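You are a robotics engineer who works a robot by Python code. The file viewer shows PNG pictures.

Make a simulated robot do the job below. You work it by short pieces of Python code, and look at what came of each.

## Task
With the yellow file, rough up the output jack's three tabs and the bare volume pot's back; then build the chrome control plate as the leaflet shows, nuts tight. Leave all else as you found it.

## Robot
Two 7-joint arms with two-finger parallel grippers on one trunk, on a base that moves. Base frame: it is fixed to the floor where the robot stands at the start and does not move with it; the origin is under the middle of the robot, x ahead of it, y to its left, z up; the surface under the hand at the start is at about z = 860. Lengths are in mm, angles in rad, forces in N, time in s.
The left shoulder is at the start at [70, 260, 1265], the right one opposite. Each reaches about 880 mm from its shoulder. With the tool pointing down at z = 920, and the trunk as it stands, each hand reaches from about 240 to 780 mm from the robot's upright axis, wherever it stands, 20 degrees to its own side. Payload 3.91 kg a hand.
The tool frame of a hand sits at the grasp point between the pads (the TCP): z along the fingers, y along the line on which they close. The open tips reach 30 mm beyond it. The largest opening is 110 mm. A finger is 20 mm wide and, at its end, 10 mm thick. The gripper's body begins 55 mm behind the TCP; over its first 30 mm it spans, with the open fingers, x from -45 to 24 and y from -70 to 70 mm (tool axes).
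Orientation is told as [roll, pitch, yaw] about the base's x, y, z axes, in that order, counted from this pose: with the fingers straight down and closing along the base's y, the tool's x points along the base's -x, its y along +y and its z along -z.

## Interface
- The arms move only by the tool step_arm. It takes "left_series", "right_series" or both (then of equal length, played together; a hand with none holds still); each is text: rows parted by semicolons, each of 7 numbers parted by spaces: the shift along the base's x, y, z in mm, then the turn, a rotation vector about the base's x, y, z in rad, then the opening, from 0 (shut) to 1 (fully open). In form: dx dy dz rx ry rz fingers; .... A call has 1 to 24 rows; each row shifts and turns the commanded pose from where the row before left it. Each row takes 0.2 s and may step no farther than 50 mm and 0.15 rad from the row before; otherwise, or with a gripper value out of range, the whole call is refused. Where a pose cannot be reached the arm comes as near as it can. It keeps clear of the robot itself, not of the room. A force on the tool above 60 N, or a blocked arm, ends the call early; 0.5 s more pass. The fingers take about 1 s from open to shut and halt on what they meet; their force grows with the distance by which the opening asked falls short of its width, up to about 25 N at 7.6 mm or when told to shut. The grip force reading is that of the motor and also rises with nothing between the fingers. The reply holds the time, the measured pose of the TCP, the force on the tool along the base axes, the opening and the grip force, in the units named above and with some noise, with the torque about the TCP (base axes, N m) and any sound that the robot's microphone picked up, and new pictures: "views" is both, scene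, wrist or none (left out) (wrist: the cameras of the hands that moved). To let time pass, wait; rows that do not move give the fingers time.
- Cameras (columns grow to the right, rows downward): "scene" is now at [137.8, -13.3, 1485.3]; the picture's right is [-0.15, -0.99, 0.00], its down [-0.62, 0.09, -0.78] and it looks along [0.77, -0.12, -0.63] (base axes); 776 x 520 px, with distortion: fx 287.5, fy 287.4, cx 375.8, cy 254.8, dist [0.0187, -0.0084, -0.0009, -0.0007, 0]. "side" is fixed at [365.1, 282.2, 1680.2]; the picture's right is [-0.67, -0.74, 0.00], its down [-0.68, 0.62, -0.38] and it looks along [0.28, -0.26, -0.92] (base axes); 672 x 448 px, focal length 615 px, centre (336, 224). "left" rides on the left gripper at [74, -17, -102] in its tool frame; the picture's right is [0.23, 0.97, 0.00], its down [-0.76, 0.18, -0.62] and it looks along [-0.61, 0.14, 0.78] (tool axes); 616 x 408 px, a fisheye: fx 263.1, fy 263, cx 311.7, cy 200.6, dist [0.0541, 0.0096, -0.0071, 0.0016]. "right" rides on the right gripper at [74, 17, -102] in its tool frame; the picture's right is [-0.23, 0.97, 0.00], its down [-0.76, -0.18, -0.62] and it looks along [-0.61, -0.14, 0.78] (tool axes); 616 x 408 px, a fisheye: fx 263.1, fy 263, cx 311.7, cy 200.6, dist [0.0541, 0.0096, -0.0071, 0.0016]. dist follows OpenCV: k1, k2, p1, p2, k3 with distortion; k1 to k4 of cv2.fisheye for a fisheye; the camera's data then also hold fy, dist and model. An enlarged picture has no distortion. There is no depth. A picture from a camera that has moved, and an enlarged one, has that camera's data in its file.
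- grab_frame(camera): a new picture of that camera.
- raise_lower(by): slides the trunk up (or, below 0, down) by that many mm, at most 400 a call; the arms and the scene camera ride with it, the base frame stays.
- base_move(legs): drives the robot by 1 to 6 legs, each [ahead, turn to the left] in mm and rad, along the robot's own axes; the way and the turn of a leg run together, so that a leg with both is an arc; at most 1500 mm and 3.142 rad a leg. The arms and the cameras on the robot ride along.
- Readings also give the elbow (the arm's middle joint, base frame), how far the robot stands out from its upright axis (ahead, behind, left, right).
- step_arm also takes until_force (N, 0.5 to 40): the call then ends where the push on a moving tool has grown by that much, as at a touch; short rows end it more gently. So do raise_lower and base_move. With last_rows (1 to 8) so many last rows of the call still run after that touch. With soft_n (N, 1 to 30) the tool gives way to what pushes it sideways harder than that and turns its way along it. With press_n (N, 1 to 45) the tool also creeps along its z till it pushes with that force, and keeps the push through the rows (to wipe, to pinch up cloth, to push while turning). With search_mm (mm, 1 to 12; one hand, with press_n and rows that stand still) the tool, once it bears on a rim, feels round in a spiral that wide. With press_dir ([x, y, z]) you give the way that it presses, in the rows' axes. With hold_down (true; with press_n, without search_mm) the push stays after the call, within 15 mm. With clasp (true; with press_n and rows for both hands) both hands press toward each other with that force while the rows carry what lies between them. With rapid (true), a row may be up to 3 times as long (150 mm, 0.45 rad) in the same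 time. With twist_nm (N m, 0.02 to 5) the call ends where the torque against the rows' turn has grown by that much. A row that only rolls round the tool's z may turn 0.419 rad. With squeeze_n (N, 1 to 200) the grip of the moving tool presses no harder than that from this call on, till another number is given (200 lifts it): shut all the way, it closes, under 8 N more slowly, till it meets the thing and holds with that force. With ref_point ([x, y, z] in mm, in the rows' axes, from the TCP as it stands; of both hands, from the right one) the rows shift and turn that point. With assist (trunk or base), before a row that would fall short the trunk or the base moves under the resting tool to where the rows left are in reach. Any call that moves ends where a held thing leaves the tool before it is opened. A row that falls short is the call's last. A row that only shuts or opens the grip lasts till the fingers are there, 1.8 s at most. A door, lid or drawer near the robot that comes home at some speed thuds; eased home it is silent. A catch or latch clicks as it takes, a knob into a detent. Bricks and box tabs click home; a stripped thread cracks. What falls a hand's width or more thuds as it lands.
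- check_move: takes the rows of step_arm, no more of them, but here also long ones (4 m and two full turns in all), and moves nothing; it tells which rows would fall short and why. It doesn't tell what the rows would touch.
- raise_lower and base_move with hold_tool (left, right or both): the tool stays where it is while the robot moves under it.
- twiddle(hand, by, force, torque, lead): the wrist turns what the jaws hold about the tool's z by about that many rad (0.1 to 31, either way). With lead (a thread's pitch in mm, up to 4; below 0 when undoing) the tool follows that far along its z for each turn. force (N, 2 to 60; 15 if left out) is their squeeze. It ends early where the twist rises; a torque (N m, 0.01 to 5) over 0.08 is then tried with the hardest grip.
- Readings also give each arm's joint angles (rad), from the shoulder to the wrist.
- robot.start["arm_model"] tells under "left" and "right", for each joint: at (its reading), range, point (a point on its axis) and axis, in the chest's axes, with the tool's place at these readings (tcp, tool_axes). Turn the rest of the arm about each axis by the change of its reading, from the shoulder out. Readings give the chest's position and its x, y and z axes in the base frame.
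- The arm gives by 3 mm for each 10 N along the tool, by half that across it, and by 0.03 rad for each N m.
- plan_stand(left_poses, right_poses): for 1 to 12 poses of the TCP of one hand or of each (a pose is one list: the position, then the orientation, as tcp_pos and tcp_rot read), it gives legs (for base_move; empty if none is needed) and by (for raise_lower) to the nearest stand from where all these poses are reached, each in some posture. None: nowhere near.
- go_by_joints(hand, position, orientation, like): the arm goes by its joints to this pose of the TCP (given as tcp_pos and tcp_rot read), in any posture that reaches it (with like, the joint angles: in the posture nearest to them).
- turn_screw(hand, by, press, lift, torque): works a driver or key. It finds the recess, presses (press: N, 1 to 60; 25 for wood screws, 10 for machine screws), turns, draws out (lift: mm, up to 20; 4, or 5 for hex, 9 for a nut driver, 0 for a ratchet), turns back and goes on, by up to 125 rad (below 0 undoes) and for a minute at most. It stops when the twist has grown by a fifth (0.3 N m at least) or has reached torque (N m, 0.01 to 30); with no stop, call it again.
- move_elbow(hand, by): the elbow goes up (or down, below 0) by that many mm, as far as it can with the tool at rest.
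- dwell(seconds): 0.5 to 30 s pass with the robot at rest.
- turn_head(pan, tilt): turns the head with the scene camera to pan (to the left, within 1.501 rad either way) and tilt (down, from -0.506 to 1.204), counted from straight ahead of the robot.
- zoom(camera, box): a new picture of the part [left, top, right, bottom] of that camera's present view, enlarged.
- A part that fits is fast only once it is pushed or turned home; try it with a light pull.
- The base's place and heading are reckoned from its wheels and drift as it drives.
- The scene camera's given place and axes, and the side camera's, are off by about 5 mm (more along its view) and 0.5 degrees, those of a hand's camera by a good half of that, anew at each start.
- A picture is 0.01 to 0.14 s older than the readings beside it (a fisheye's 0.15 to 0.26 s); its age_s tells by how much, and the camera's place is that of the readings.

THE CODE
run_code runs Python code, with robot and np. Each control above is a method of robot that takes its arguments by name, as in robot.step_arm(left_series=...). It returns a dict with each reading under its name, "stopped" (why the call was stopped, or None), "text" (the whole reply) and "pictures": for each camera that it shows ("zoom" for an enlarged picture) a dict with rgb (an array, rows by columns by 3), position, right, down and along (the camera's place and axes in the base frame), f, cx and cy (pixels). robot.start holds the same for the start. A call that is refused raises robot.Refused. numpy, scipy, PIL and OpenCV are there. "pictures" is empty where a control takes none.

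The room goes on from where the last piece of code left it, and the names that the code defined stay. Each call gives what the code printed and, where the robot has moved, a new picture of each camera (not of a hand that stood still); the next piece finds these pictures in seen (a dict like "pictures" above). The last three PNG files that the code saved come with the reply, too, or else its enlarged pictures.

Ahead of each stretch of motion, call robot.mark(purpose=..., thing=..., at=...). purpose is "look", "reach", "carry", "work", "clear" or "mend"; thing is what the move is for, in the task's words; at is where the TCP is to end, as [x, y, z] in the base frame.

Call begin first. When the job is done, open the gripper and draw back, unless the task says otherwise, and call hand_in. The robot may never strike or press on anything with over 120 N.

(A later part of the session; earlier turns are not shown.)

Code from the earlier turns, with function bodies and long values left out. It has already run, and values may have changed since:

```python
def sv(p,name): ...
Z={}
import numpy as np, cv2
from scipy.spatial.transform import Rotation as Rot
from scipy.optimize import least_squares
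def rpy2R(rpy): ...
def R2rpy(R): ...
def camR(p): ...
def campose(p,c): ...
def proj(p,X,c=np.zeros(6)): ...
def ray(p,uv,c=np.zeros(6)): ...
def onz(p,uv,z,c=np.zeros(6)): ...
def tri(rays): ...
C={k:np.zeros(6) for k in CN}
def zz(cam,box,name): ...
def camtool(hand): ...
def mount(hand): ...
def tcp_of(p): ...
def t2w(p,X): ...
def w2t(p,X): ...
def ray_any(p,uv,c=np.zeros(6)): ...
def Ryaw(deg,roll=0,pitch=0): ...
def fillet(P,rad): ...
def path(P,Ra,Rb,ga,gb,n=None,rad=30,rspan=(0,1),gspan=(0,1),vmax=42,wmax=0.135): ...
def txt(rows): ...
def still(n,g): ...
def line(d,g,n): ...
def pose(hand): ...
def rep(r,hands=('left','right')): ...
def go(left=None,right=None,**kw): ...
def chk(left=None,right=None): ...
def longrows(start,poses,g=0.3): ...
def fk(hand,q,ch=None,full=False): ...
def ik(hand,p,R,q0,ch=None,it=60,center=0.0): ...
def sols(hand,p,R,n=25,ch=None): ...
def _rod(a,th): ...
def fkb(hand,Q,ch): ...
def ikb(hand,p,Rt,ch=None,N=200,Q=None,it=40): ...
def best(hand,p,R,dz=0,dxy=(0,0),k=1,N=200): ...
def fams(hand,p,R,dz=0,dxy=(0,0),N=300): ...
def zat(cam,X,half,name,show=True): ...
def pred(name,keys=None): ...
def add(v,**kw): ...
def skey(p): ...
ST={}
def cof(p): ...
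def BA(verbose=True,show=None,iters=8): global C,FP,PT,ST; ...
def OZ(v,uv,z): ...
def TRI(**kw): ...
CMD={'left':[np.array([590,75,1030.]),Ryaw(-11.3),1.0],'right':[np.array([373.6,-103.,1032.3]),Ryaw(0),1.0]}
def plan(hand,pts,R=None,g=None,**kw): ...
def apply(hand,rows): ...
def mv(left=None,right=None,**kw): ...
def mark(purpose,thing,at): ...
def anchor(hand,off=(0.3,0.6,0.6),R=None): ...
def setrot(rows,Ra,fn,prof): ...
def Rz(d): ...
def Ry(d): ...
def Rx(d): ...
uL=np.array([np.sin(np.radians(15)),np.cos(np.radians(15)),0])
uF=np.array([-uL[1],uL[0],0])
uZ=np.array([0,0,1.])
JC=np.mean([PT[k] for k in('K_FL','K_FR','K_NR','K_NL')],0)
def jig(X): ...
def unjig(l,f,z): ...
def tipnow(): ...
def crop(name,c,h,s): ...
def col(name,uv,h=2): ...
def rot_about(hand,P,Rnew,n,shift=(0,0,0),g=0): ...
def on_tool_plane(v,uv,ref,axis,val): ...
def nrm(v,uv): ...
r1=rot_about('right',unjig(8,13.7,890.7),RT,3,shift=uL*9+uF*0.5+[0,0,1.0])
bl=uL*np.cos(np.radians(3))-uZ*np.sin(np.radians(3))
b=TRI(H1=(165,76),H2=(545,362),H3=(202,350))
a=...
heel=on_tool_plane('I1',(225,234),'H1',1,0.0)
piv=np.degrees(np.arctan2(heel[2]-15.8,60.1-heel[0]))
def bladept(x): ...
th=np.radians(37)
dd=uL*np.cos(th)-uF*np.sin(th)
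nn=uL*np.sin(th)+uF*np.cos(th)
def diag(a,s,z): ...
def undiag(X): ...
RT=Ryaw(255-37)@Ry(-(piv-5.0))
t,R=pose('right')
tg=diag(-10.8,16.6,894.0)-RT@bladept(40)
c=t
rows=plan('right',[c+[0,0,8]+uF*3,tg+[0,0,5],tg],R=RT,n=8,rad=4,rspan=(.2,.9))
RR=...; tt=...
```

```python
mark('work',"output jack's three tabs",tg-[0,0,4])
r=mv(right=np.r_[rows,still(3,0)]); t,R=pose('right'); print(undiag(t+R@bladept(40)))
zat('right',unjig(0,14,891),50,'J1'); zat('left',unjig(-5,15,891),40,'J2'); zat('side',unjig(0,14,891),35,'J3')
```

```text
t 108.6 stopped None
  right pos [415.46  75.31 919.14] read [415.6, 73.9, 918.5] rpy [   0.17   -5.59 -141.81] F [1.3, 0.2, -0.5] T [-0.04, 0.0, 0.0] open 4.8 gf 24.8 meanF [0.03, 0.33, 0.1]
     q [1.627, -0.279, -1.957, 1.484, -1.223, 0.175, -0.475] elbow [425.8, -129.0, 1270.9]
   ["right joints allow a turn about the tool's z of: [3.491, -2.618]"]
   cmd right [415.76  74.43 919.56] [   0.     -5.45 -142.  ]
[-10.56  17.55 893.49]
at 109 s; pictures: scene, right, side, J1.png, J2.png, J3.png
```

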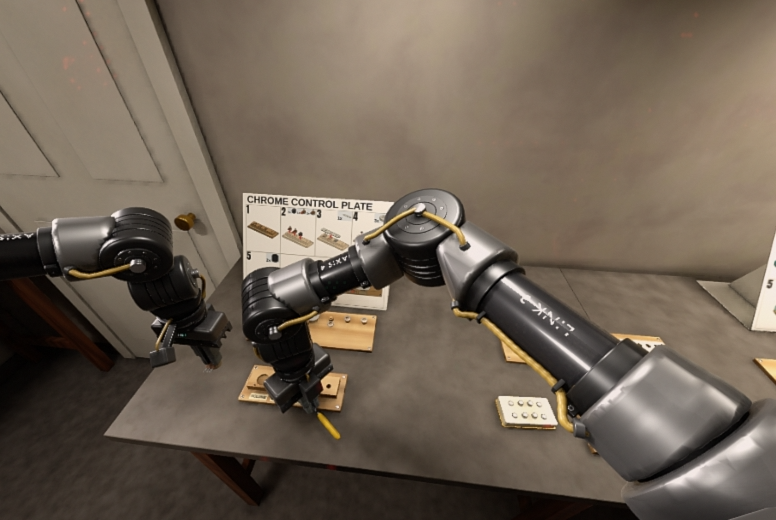

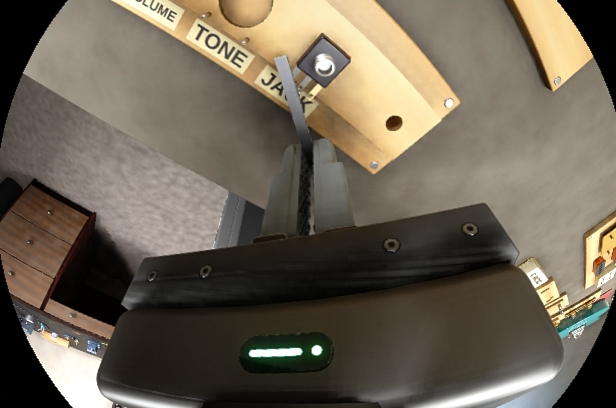

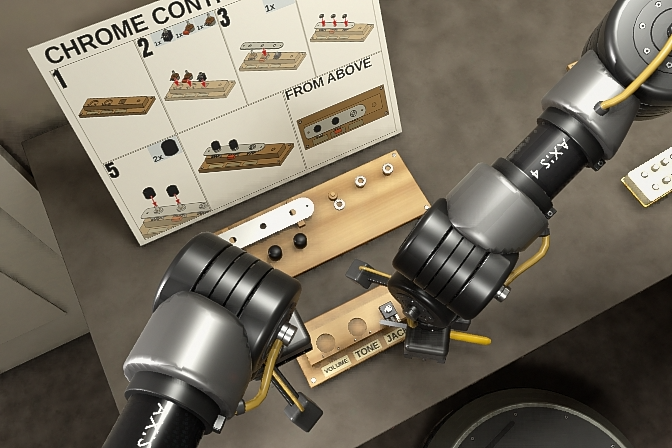

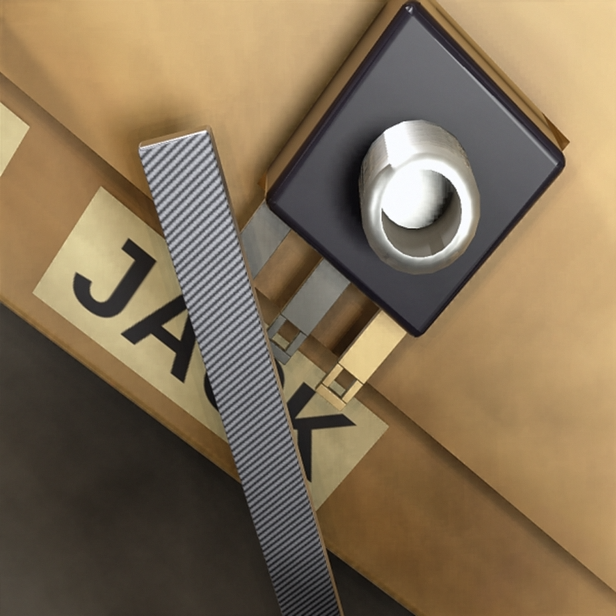

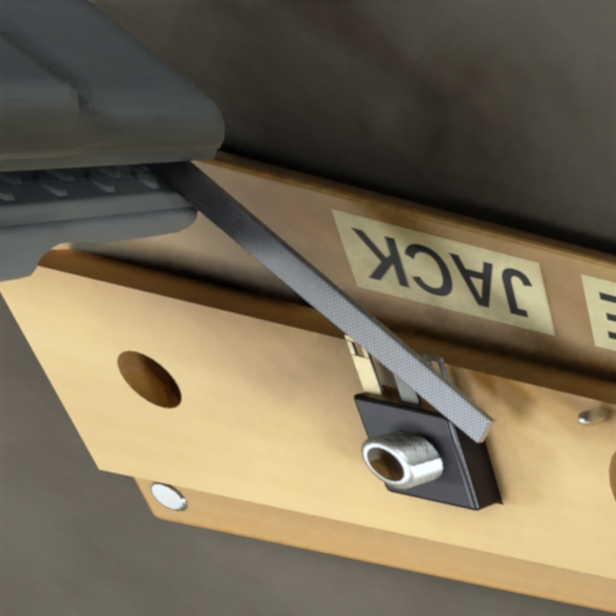

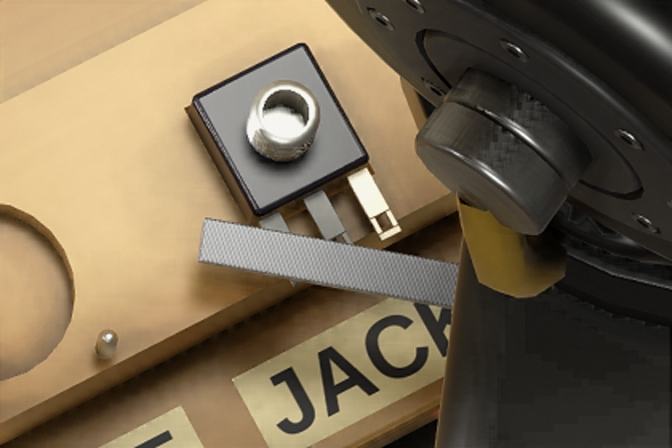

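```python
a=TRI(J1=(211,130),J2=(481,443),J3=(204,218)); b=TRI(J1=(139,148),J2=(493,419),J3=(199,261)); print(undiag(a),undiag(b),w2t(Z['J1'],np.array([a,b])))
for n,uv in [('R end L',(317,387)),('R end R',(343,408)),('M end R',(284,364)),('R solid',(337,361)),('M solid',(281,313))]: print(n,undiag(OZ('J1',uv,891.0)),jig(OZ('J1',uv,891.0)))
print('body corner',undiag(OZ('J1',(266,199),893.5)))
print('blade rear edge',undiag(OZ('J1',(335,600),893.5)),undiag(OZ('J1',(270,350),895.8)))
```

```text
[ 10.16  14.87 897.87] [  9.92  20.82 897.3 ] [[60.19  2.76 15.49]
 [60.02 -3.18 16.06]]
R end L [-13.24  11.88 891.  ] [ -3.43  17.45 891.  ]
R end R [-15.73   9.94 891.  ] [ -6.58  17.4  891.  ]
M end R [-10.48  14.36 891.  ] [  0.27  17.77 891.  ]
R solid [-11.34   9.51 891.  ] [ -3.33  14.42 891.  ]
M solid [ -6.03  13.49 891.  ] [  3.3  14.4 891. ]
body corner [  3.92  12.17 893.5 ]
blade rear edge [-33.98  14.99 893.5 ] [ -7.27  14.78 895.8 ]
at 109 s; pictures: none, as the robot has not moved
```

```python
r=mv(right=np.r_[line(-nn*1.2+dd*3+[0,0,-1],0,1),line([0,0,-5],0,6)],until_force=1.2); t,R=pose('right'); print(undiag(t+R@bladept(38)))
bl=dd*np.cos(np.radians(5))+uZ*np.sin(np.radians(5))
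rows=np.r_[line(bl*12,0,3)]
for k in range(3): rows=np.r_[rows,line(-bl*14,0,3),line(bl*14,0,3)]
rows=np.r_[rows,still(3,0)]
r=mv(right=rows,press_n=1.8); t,R=pose('right'); print(undiag(t+R@bladept(26)))
zat('right',unjig(0,14,891),60,'K1'); zat('left',unjig(-5,15,891),40,'K2'); zat('scene',diag(-70,16,888),36,'K3')
```

```text
t 110.7 stopped stopped in row 7 (right hand): the force on the tool changed by as much as was asked; the commanded pose now lies on the row's line, as far along as the tool got
  right pos [418.62  75.36 913.53] read [418.1, 76.2, 914.1] rpy [   0.14   -5.64 -141.86] F [0.3, -0.5, -0.8] T [0.0, 0.01, 0.0] open 4.8 gf 24.7 meanF None
     q [1.62, -0.284, -1.965, 1.461, -1.218, 0.176, -0.49] elbow [426.9, -127.8, 1269.6]
   ["right joints allow a turn about the tool's z of: [3.491, -2.618]", "stopped in row 7 (right hand): the force on the tool changed by as much as was asked; the commanded pose now lies on the row's line, as far along as the tool got"]
   cmd right [418.87  75.33 913.56] [   0.     -5.45 -142.  ]
[-10.09  15.61 887.67]
t 115.8 stopped None
  right pos [426.07  83.11 913.46] read [426.7, 84.3, 914.6] rpy [   0.15   -5.32 -142.12] F [-1.3, -0.7, 2.4] T [0.04, -0.01, 0.03] open 4.8 gf 25.4 meanF [-1.28, -0.5, 2.42]
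     q [1.616, -0.304, -1.97, 1.4, -1.22, 0.192, -0.522] elbow [424.1, -120.1, 1267.2]
   ["right joints allow a turn about the tool's z of: [3.491, -2.618]"]
   cmd right [428.29  82.69 914.61] [   0.     -5.45 -142.  ]
[-11.45  16.98 886.72]
at 116 s; pictures: scene, right, side, K1.png, K2.png, K3.png
```

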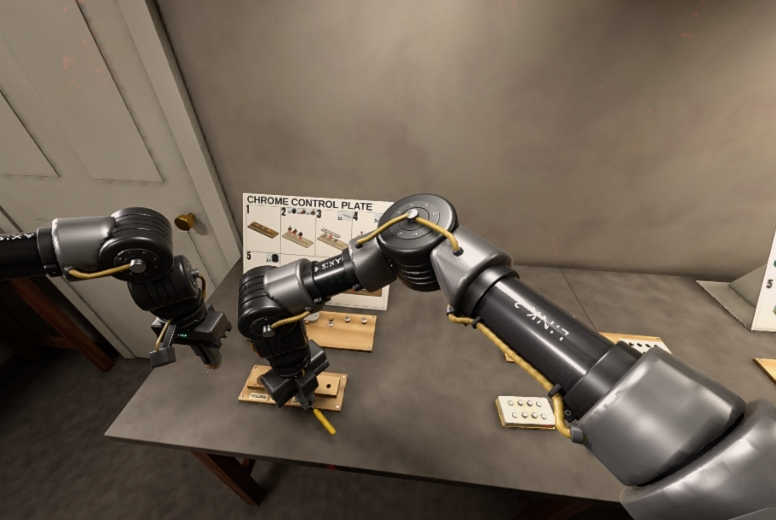

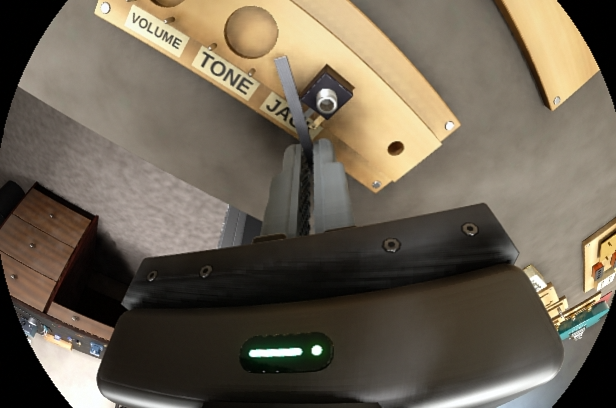

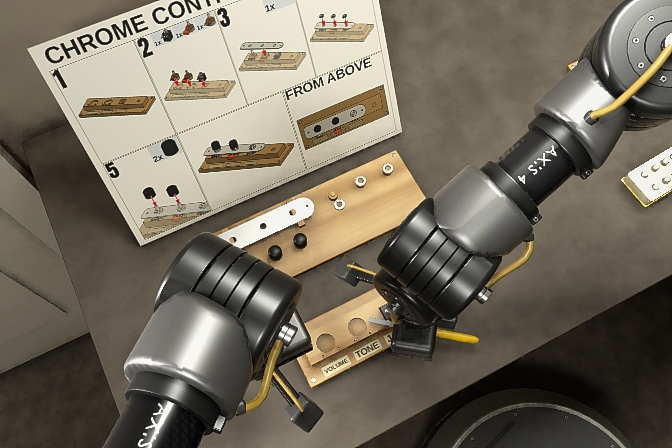

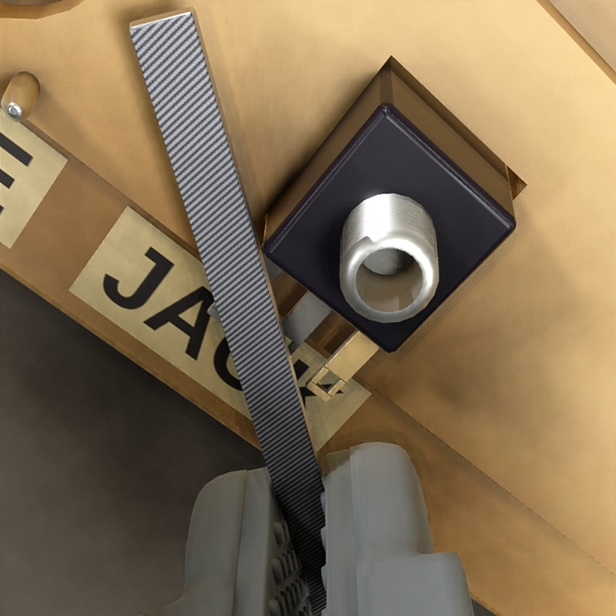

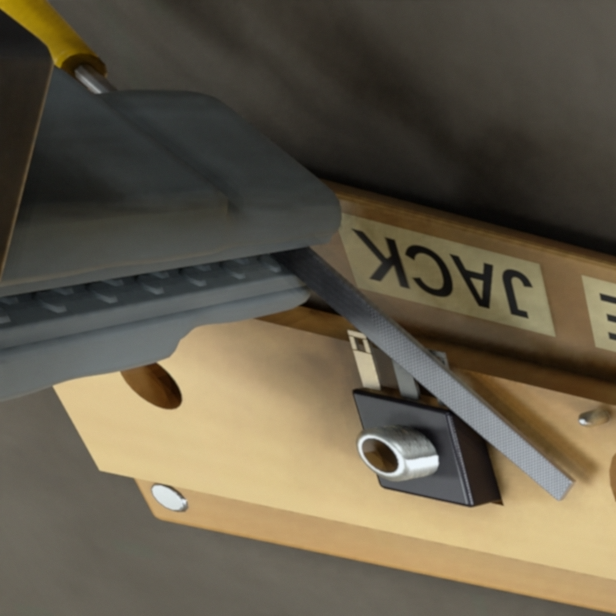

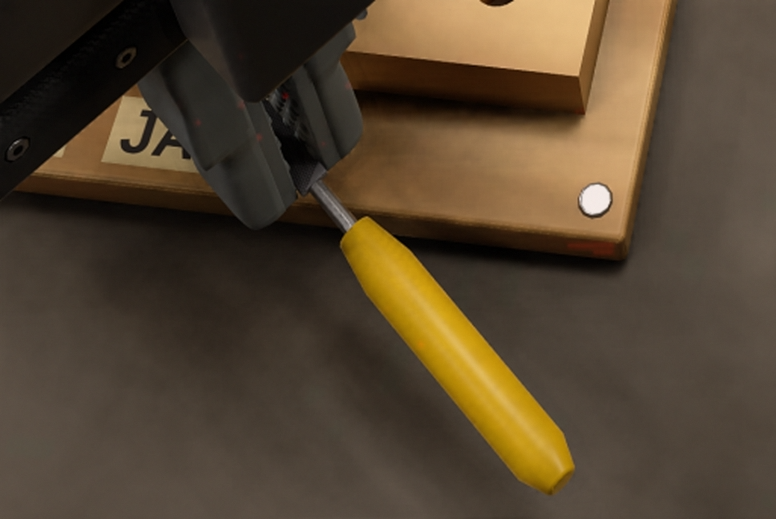

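```python
a=TRI(K1=(192,12),K2=(562,499)); b=TRI(K1=(130,27),K2=(574,480)); print(undiag(a),undiag(b),w2t(Z['K1'],np.array([a,b])))
for v,l,rr_ in [('H1',(165,76),(231,59)),('J1',(139,148),(211,130)),('K1',(130,27),(192,12))]: print(v,nrm(v,l)*1000,nrm(v,rr_)*1000)
for n,uv in [('heel top',(314,176)),('handle front',(356,231)),('handle end',(560,476))]:
    a=on_tool_plane('K3',uv,'K1',1,0.0); print(n,a,undiag(t2w(Z['K1'],a)[0]))
print('R end',jig(TRI(K1=(318,394),K2=(355,332))),'top',jig(TRI(K1=(389,277),K2=(377,455))))
print('before R end',jig(TRI(J1=(330,397),J2=(352,337),J3=(390,237))),'top',jig(TRI(J1=(421,211),J2=(382,465),J3=(285,108))))
zat('right',unjig(0,16,891),32,'K4');zat('left',unjig(0,15,891),20,'K5')
```

```text
[ 24.06  14.15 894.86] [ 24.02  19.77 894.6 ] [[60.61  2.79 13.04]
 [60.58 -2.83 13.29]]
H1 [-156.12 -592.41] [-103.63 -605.93]
J1 [-155.97 -591.99] [-102.06 -605.47]
K1 [-156.75 -588.2 ] [-104.69 -600.79]
heel top [-11.88   0.    23.12] [-49.04  17.07 891.54]
handle front [-23.7  -0.   28. ] [-61.27  17.08 887.79]
handle end [-81.93   0.    37.1 ] [-120.09   17.18  884.12]
R end [ -5.61  19.17 891.42] top [  1.6    1.03 904.67]
before R end [ -5.54  18.16 891.63] top [  1.42  -1.27 903.84]
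at 116 s; pictures: K4.png, K5.png
```

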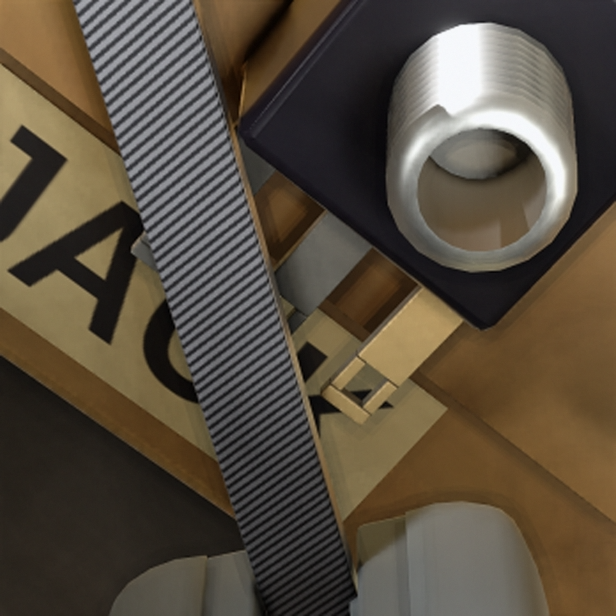

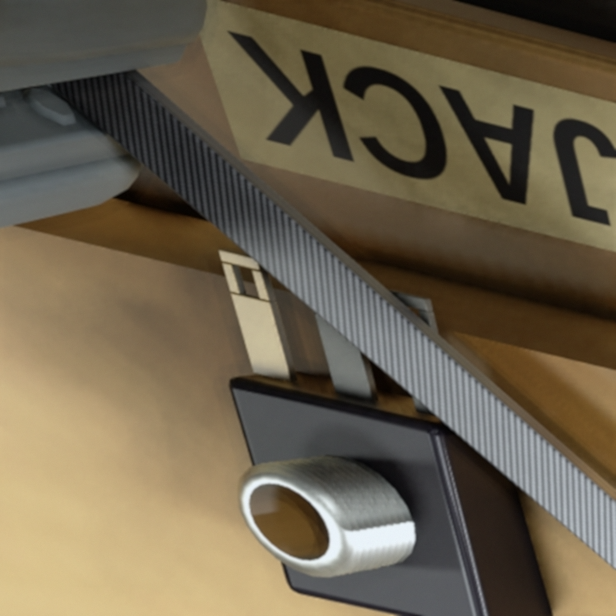

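```python
bl=dd*np.cos(np.radians(4))+uZ*np.sin(np.radians(4))
rows=np.zeros((0,7))
for k in range(4): rows=np.r_[rows,line(-bl*16,0,3),line(bl*16,0,3)]
r=mv(right=rows,press_n=2.2); t,R=pose('right'); print(undiag(t+R@bladept(26)))
zat('right',unjig(0,14,891),60,'L1'); zat('left',unjig(-5,15,891),40,'L2'); zat('scene',diag(-70,16,888),36,'L3')
```

```text
t 121.1 stopped None
  right pos [423.93  82.28 910.69] read [425.4, 82.9, 910.7] rpy [   0.22   -5.43 -142.25] F [-2.8, -1.1, 3.2] T [-0.02, -0.03, 0.01] open 4.9 gf 24.5 meanF None
     q [1.606, -0.302, -1.969, 1.4, -1.225, 0.183, -0.524] elbow [424.3, -120.0, 1263.9]
   ["right joints allow a turn about the tool's z of: [3.491, -2.618]"]
   cmd right [428.29  82.69 914.61] [   0.     -5.45 -142.  ]
[-13.7   17.57 883.9 ]
at 121 s; pictures: scene, side, L1.png, L2.png, L3.png
```

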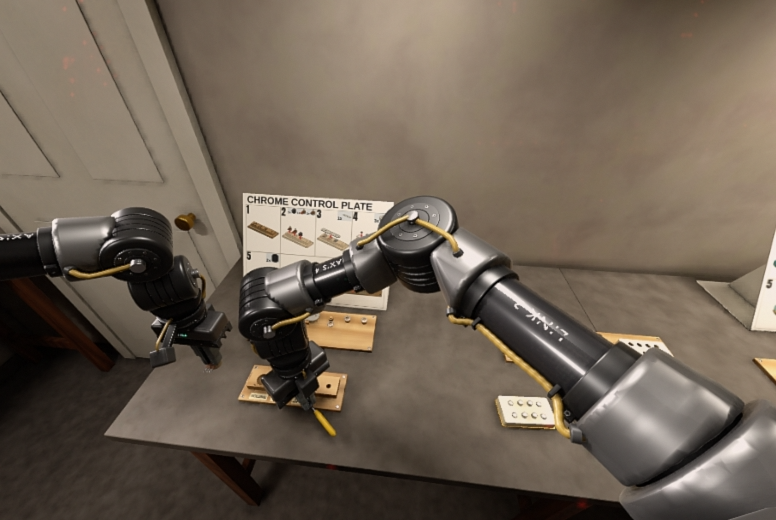

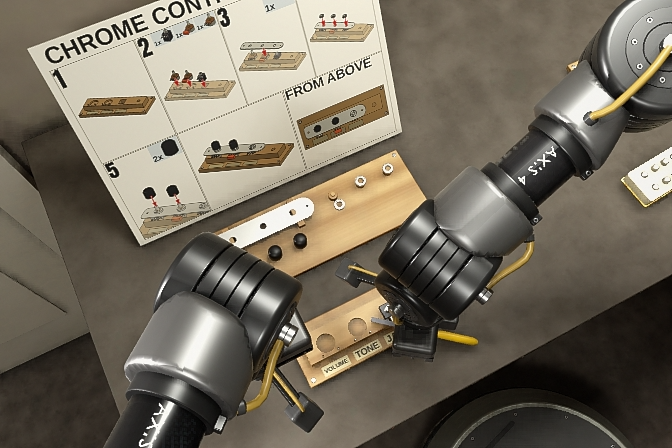

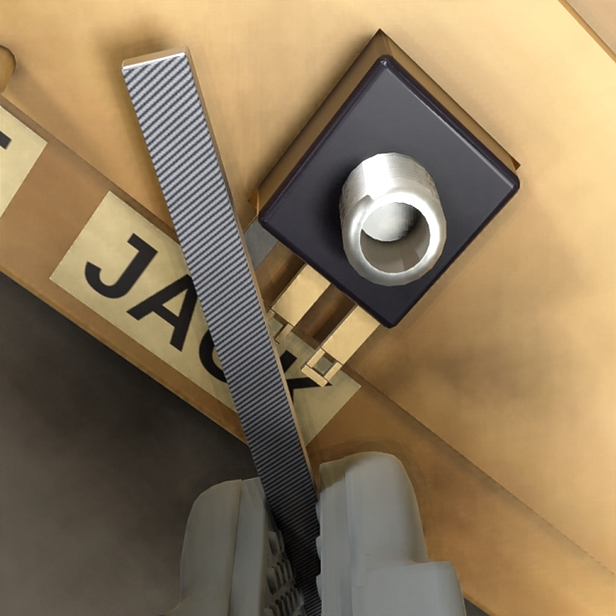

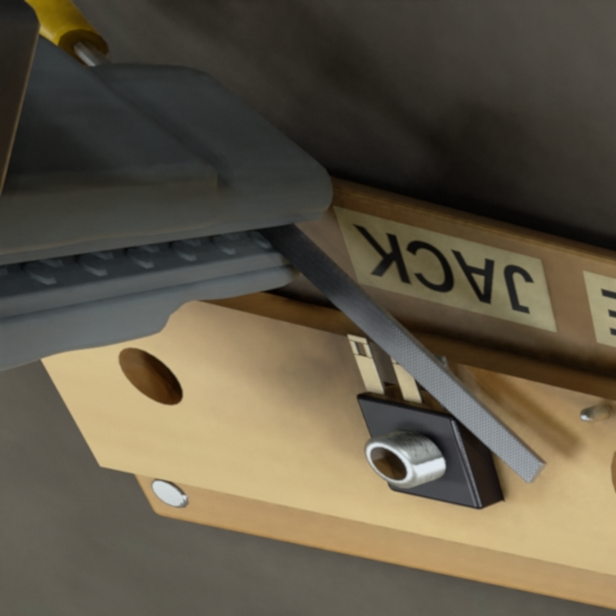

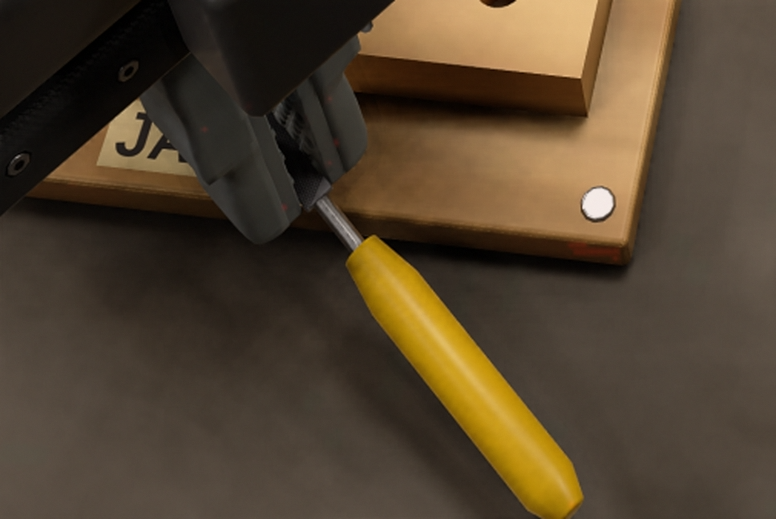

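```python
t,R=pose('right'); CMD['right'][0]=t.copy()
RT=CMD['right'][1]@Ry(-2.0)
bl=dd*np.cos(np.radians(5))+uZ*np.sin(np.radians(5))
rows=rot_about('right',diag(-8,17,890),RT,3,shift=nn*3.6-bl*14)
for k in range(3): rows=np.r_[rows,line(bl*16,0,3),line(-bl*16,0,3)]
rows=np.r_[rows,line(bl*16,0,3)]
r=mv(right=rows,press_n=2.0); t,R=pose('right'); print(undiag(t+R@bladept(26)))
zat('right',unjig(0,14,891),60,'M1'); zat('left',unjig(-5,15,891),40,'M2'); zat('scene',diag(-70,16,888),40,'M3')
```

```text
t 126.5 stopped None
  right pos [424.74  86.53 909.67] read [426.1, 87.4, 908.5] rpy [  -0.11   -7.5  -142.21] F [-1.8, -1.3, 3.5] T [0.03, -0.08, 0.02] open 4.8 gf 25.0 meanF None
     q [1.597, -0.326, -1.974, 1.34, -1.241, 0.227, -0.559] elbow [418.7, -111.5, 1258.2]
   ["right joints allow a turn about the tool's z of: [3.665, -2.618]"]
   cmd right [423.86  86.8  911.88] [   0.     -7.45 -142.  ]
[-11.43  20.58 882.04]
at 126 s; pictures: scene, right, side, M1.png, M2.png, M3.png
```

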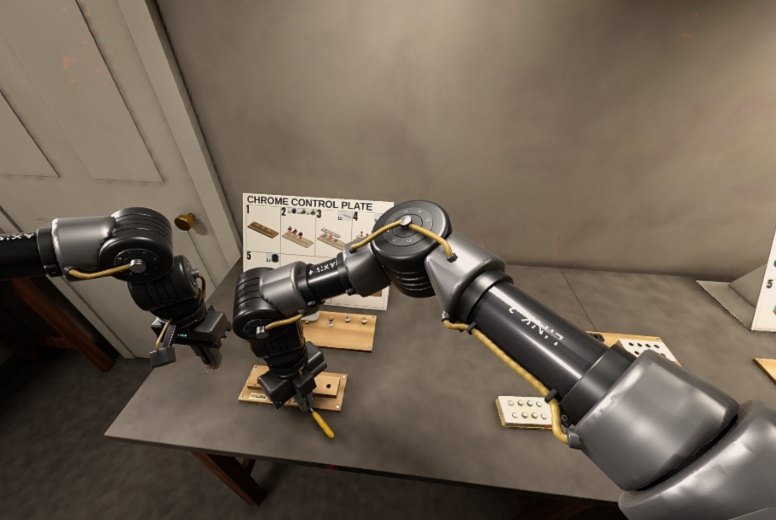

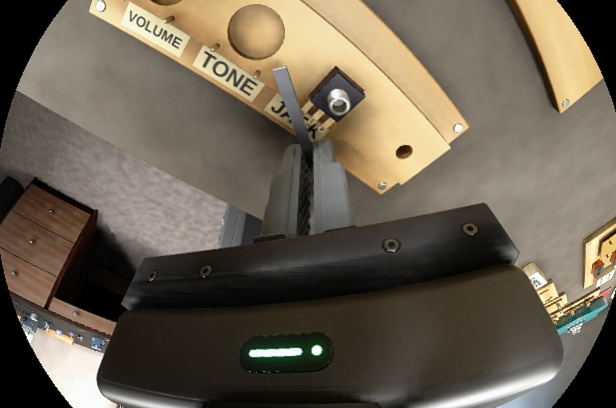

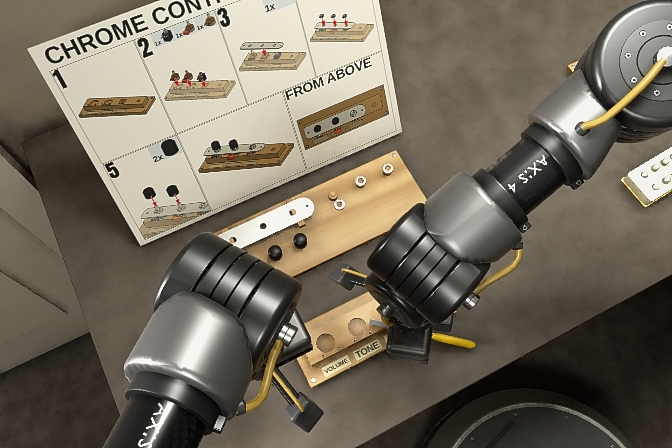

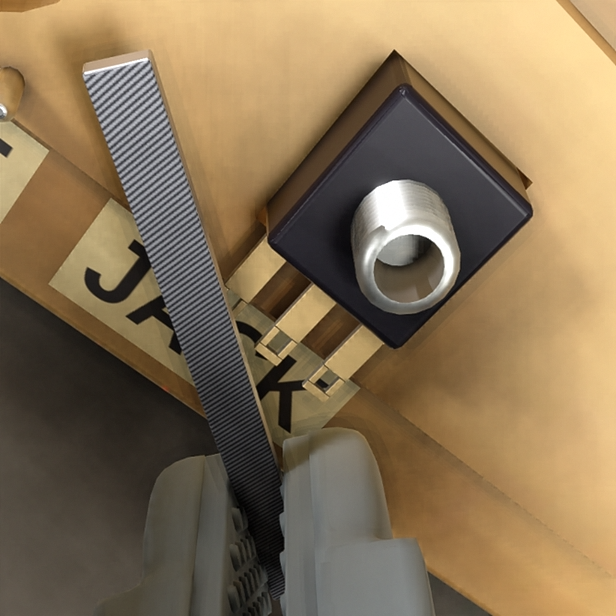

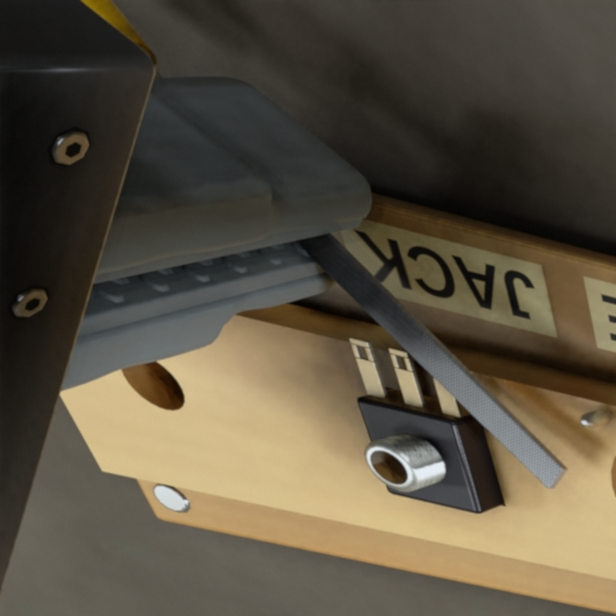

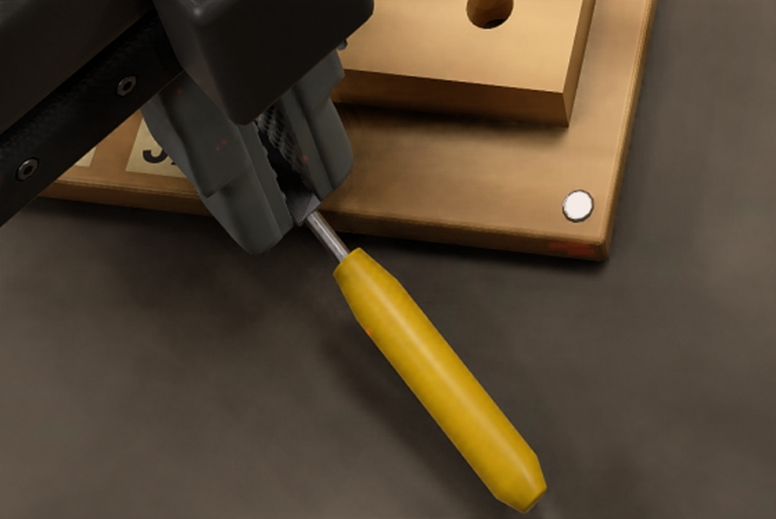

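```python
a=TRI(M1=(151,60),M2=(553,488)); b=TRI(M1=(83,76),M2=(565,467)); tipt=w2t(Z['M1'],np.array([a,b])).mean(0); print(tipt)
H={}
for n,uv in [('heel top',(305,209)),('handle front',(347,261)),('handle end',(533,497))]:
    H[n]=on_tool_plane('M3',uv,'M1',1,0.0); print(n,H[n])
piv=np.degrees(np.arctan2(H['handle end'][2]-(tipt[2]+1.2),tipt[0]-H['handle end'][0])); print(piv)
p=Z['C3']; t,R=tcp_of(p)
for uv in [(293.5,78),(367,96),(439,114)]: print(on_tool_plane('C3',uv,'C3',2,31.0))
for uv in [(314,47),(387.5,65),(460,82)]: print(on_tool_plane('n2',uv,'n2',2,31.0))
print(on_tool_plane('C3',(301,478),'C3',2,11.6),on_tool_plane('n2',(316,452),'n2',2,11.6))
```

```text
[57.62 -0.23  3.55]
heel top [-9.35  0.   28.3 ]
handle front [-23.16   0.    31.59]
handle end [-79.64   0.    49.14]
17.92270090975824
[24.66 -6.15 31.  ]
[24.6  -0.11 31.  ]
[24.51  5.89 31.  ]
[24.75 -6.17 31.  ]
[24.7  -0.18 31.  ]
[24.7   5.79 31.  ]
[ 0.55  0.18 11.6 ] [ 0.39 -0.22 11.6 ]
at 126 s; pictures: none, as the robot has not moved
```

```python
t,R=pose('right'); CMD['right'][0]=t.copy()
RD=Ryaw(170.2)@Ry(-9); tgR=np.array([430.3,-97.0,915.0])
rr=plan('right',[t+[0,0,45]-dd*6,[tgR[0],tgR[1],952],tgR],R=RD,n=16,rad=[25,22],rspan=(.15,.85))
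VP=PT['vp'].copy(); TP=PT['tp'].copy(); print(VP,TP)
RL=Ryaw(-15); offL=np.array([0.1,0.6,0.7])
tgL=np.array([VP[0],VP[1],933.0])-RL@np.array([0.5,0,0])-offL
rl=np.r_[still(6,0),plan('left',[[tgL[0],tgL[1],958],tgL],n=10,rad=22)]
rr=np.r_[rr,still(3,0)];rl=np.r_[rl,still(3,0)]; chk(left=rl,right=rr)
mark('carry','yellow file',[430.3,-97,891])
r=mv(left=rl,right=rr)
zat('left',VP+[0,0,6],50,'N1'); zat('scene',VP+[0,0,6],24,'N2'); zat('left',unjig(20,5,890),55,'N3'); pred('N1');pred('N2');pred('N3')
```

```text
[488.37 180.45 885.58] [476.5  135.91 885.58]
every row is in reach
t 130.4 stopped None
  left pos [487.5  181.44 933.29] read [487.6, 180.4, 933.7] rpy [  0.21   0.13 -15.1 ] F [-0.5, -0.1, -0.7] T [0.01, -0.01, -0.02] open 7.6 gf 24.9 meanF [0.04, 0.01, -0.28]
     q [1.67, 0.417, -1.986, 1.857, -1.19, -0.016, 2.728] elbow [427.8, 386.9, 1286.5]
  right pos [432.34 -96.21 913.33] read [432.8, -96.3, 912.8] rpy [  0.09  -8.69 170.19] F [-0.4, 0.0, -0.5] T [0.0, -0.01, 0.0] open 4.8 gf 24.5 meanF [0.07, 0.26, 0.0]
     q [1.609, 0.23, -1.969, 1.84, -1.155, 0.087, 0.188] elbow [445.6, -317.3, 1266.3]
   ["left joints allow a turn about the tool's z of: [5.76, -0.349]", "right joints allow a turn about the tool's z of: [2.793, -3.316]"]
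   cmd left [488.75 179.73 932.3 ] [ -0.   0. -15.]
   cmd right [430.3 -97.  915. ] [  0.   -9.  170.2]
N1 {'J_FL': (502.9, 525.2), 'vp': (305.9, 296.2), 'pin1': (452.8, 221.0), 'pin2': (230.8, 172.1)}
N2 {'J_FL': (299.2, 106.1), 'vp': (400.1, 284.1), 'tp': (706.2, 317.9), 'B_NL': (156.8, 375.3), 'pin1': (271.7, 347.0), 'pin2': (420.8, 363.5), 'pin3': (584.1, 382.1), 'pin4': (734.2, 398.7)}
N3 {'jp_FL': (292.7, 423.2), 'jp_FR': (151.3, 395.0), 'jp_NR': (126.9, 252.6), 'jp_NL': (279.6, 285.1), 'tp': (557.0, 412.4), 'pin4': (467.3, 312.7), 'T_L': (232.4, 211.3), 'T_M': (173.4, 197.8), 'T_R': (112.9, 184.2), 'K_FL': (263.7, 437.6), 'K_FR': (124.1, 410.2), 'K_NR': (98.6, 269.8), 'K_NL': (246.4, 301.2), 'K_top': (147.0, 386.3)}
at 130 s; pictures: scene, right, left, side, N1.png, N2.png, N3.png
```

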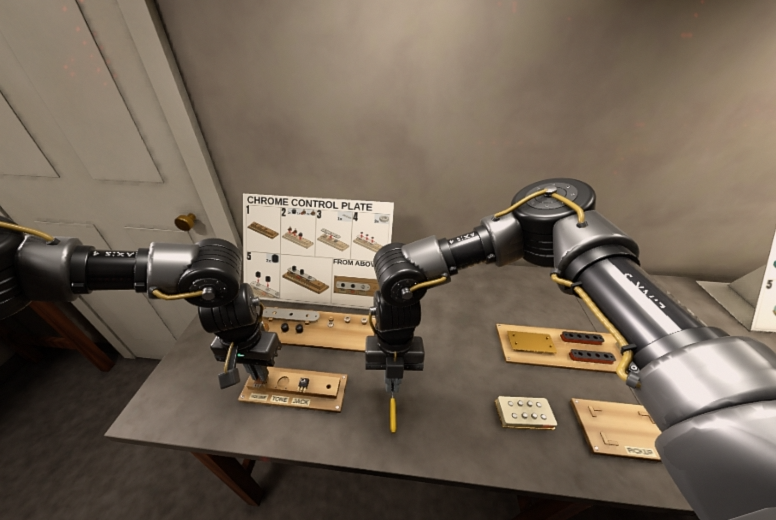

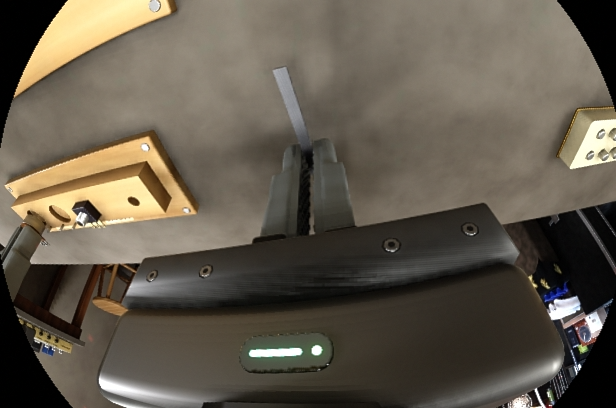

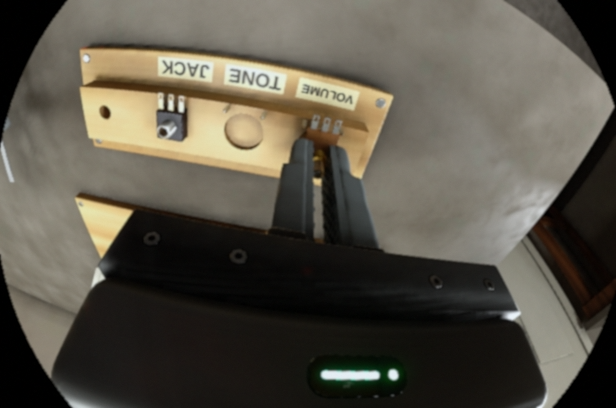

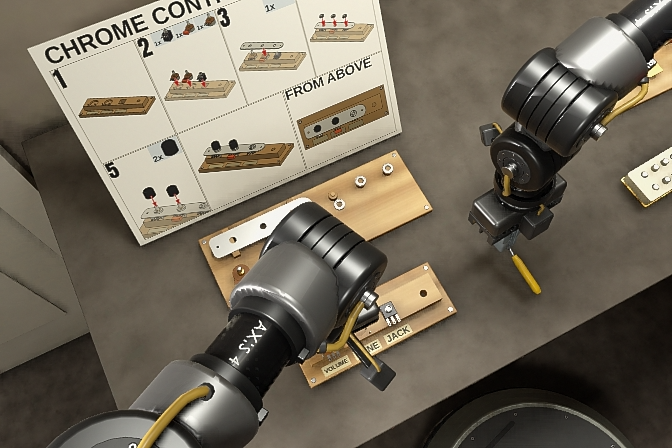

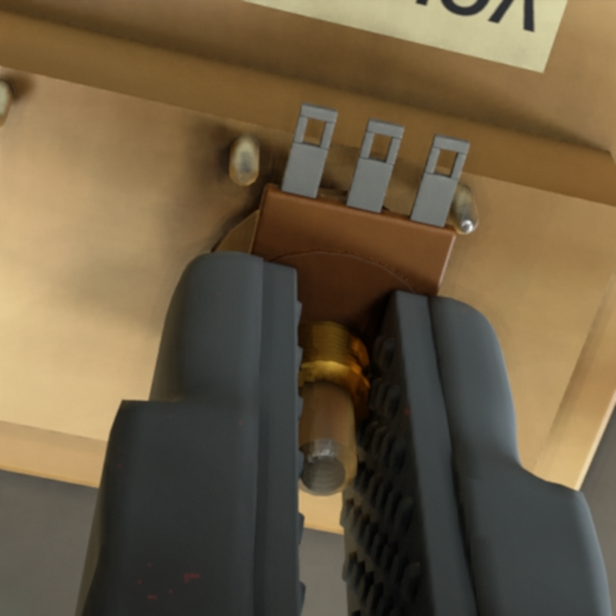

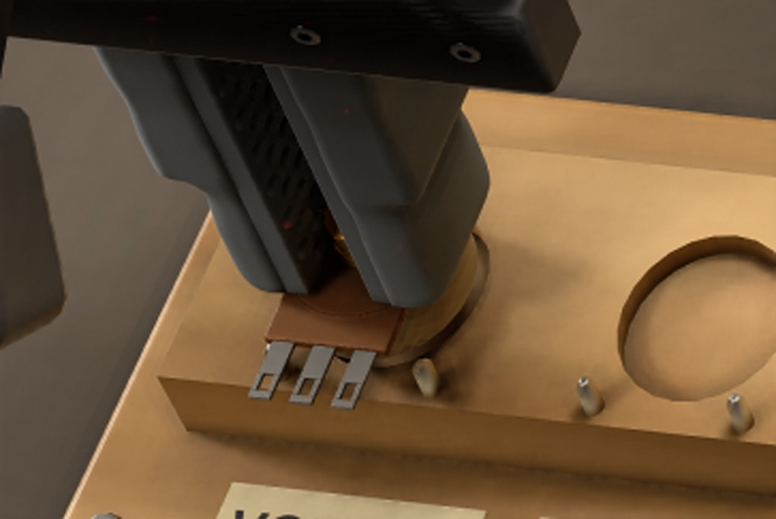

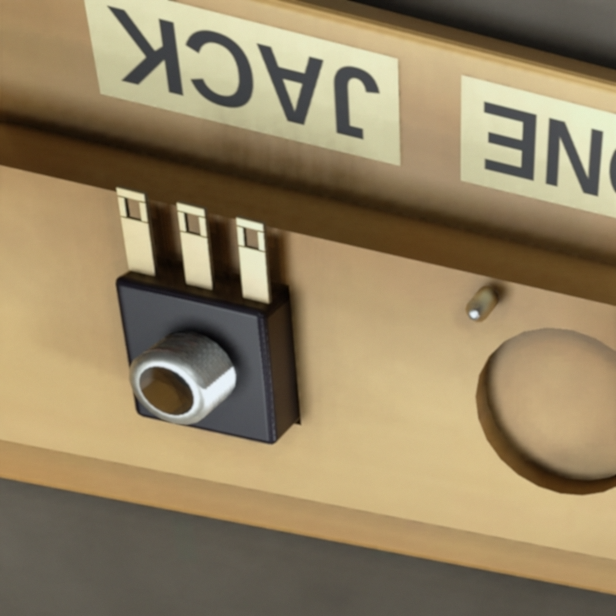

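```python
def fix(**views):
    p0=Z[list(views)[0]]; c0=C[p0['cam']]; sc=np.array([1,1,1,.001,.001,.001])
    def res(x):
        o=[x/np.array([1.2,1.2,1.2,2,2,2])]
        for v,ob in views.items():
            for n,uv in ob.items(): o.append((proj(Z[v],PT[n],c0+x*sc)[0]-uv)/(Z[v]['f']/900))
        return np.concatenate(o)
    s=least_squares(res,np.zeros(6),loss='soft_l1'); ST[skey(p0)]=s.x*sc
    Rc,tc=campose(p0,c0+s.x*sc); R0c,t0c=campose(p0,c0); t,R=tcp_of(p0); D=Rc@R0c.T
    t2=tc+D@(t-t0c); print('fix',t2,'shift',t2-t,'rms',np.round(np.sqrt(np.mean(s.fun[6:]**2)),2)); return t2,D@R
t,R=fix(N1=dict(pin1=(465,223),pin2=(243,174)),N3=dict(pin4=(475,313),tp=(565,411)))
print('pot bottom',t+R@np.array([0.5,0,43.3]),VP)
print('scene: lug',TRI(N1=(386.5,123),N2=(302,403)), 'expected seated', VP+uF*24.1)
```

```text
fix [487.49 180.33 932.92] shift [-0.   -1.11 -0.37] rms 0.63
pot bottom [486.96 180.6  889.63] [488.37 180.45 885.58]
scene: lug [464.72 186.94 899.21] expected seated [465.09 186.69 885.58]
at 130 s; pictures: none, as the robot has not moved
```

```python
mark('carry','bare volume pot',[VP[0],VP[1],925])
r=mv(left=np.r_[line([1.2,-0.1,-1],0,1),line([0,0,-10.5],0,7)],until_force=4)
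zat('left',VP+[0,0,6],50,'O1'); zat('scene',VP+[0,0,6],24,'O2')
mark('carry','yellow file',[430.3,-97,891])
r=mv(right=np.r_[line([-1,0,-12],0,2),line([0,0,-10],0,4)],until_force=4)
zat('scene',[400,-92,865],45,'O3')
```

```text
t 132.6 stopped stopped in row 8 (left hand): the force on the tool changed by as much as was asked; the commanded pose now lies on the row's line, as far along as the tool got
  left pos [490.2  180.87 924.01] read [490.2, 179.4, 924.8] rpy [  0.33   0.22 -14.9 ] F [-1.0, 0.0, -0.4] T [0.02, 0.02, -0.01] open 7.6 gf 25.2 meanF None
     q [1.653, 0.412, -1.99, 1.836, -1.183, -0.026, 2.712] elbow [427.3, 386.2, 1281.5]
   ["left joints allow a turn about the tool's z of: [5.76, -0.349]", "stopped in row 8 (left hand): the force on the tool changed by as much as was asked; the commanded pose now lies on the row's line, as far along as the tool got"]
   cmd left [489.95 179.63 920.8 ] [ -0.   0. -15.]
t 134.2 stopped None
  right pos [432.07 -96.79 892.6 ] read [433.3, -97.1, 893.4] rpy [ -0.04  -9.16 170.34] F [1.2, -0.9, 2.1] T [0.0, 0.21, 0.04] open 4.9 gf 24.8 meanF None
     q [1.569, 0.223, -1.986, 1.803, -1.14, 0.065, 0.157] elbow [445.9, -316.1, 1251.0]
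   ["right joints allow a turn about the tool's z of: [2.793, -3.316]"]
   cmd right [429.3 -97.  893. ] [  0.   -9.  170.2]
at 134 s; pictures: scene, right, left, side, O1.png, O2.png, O3.png
```

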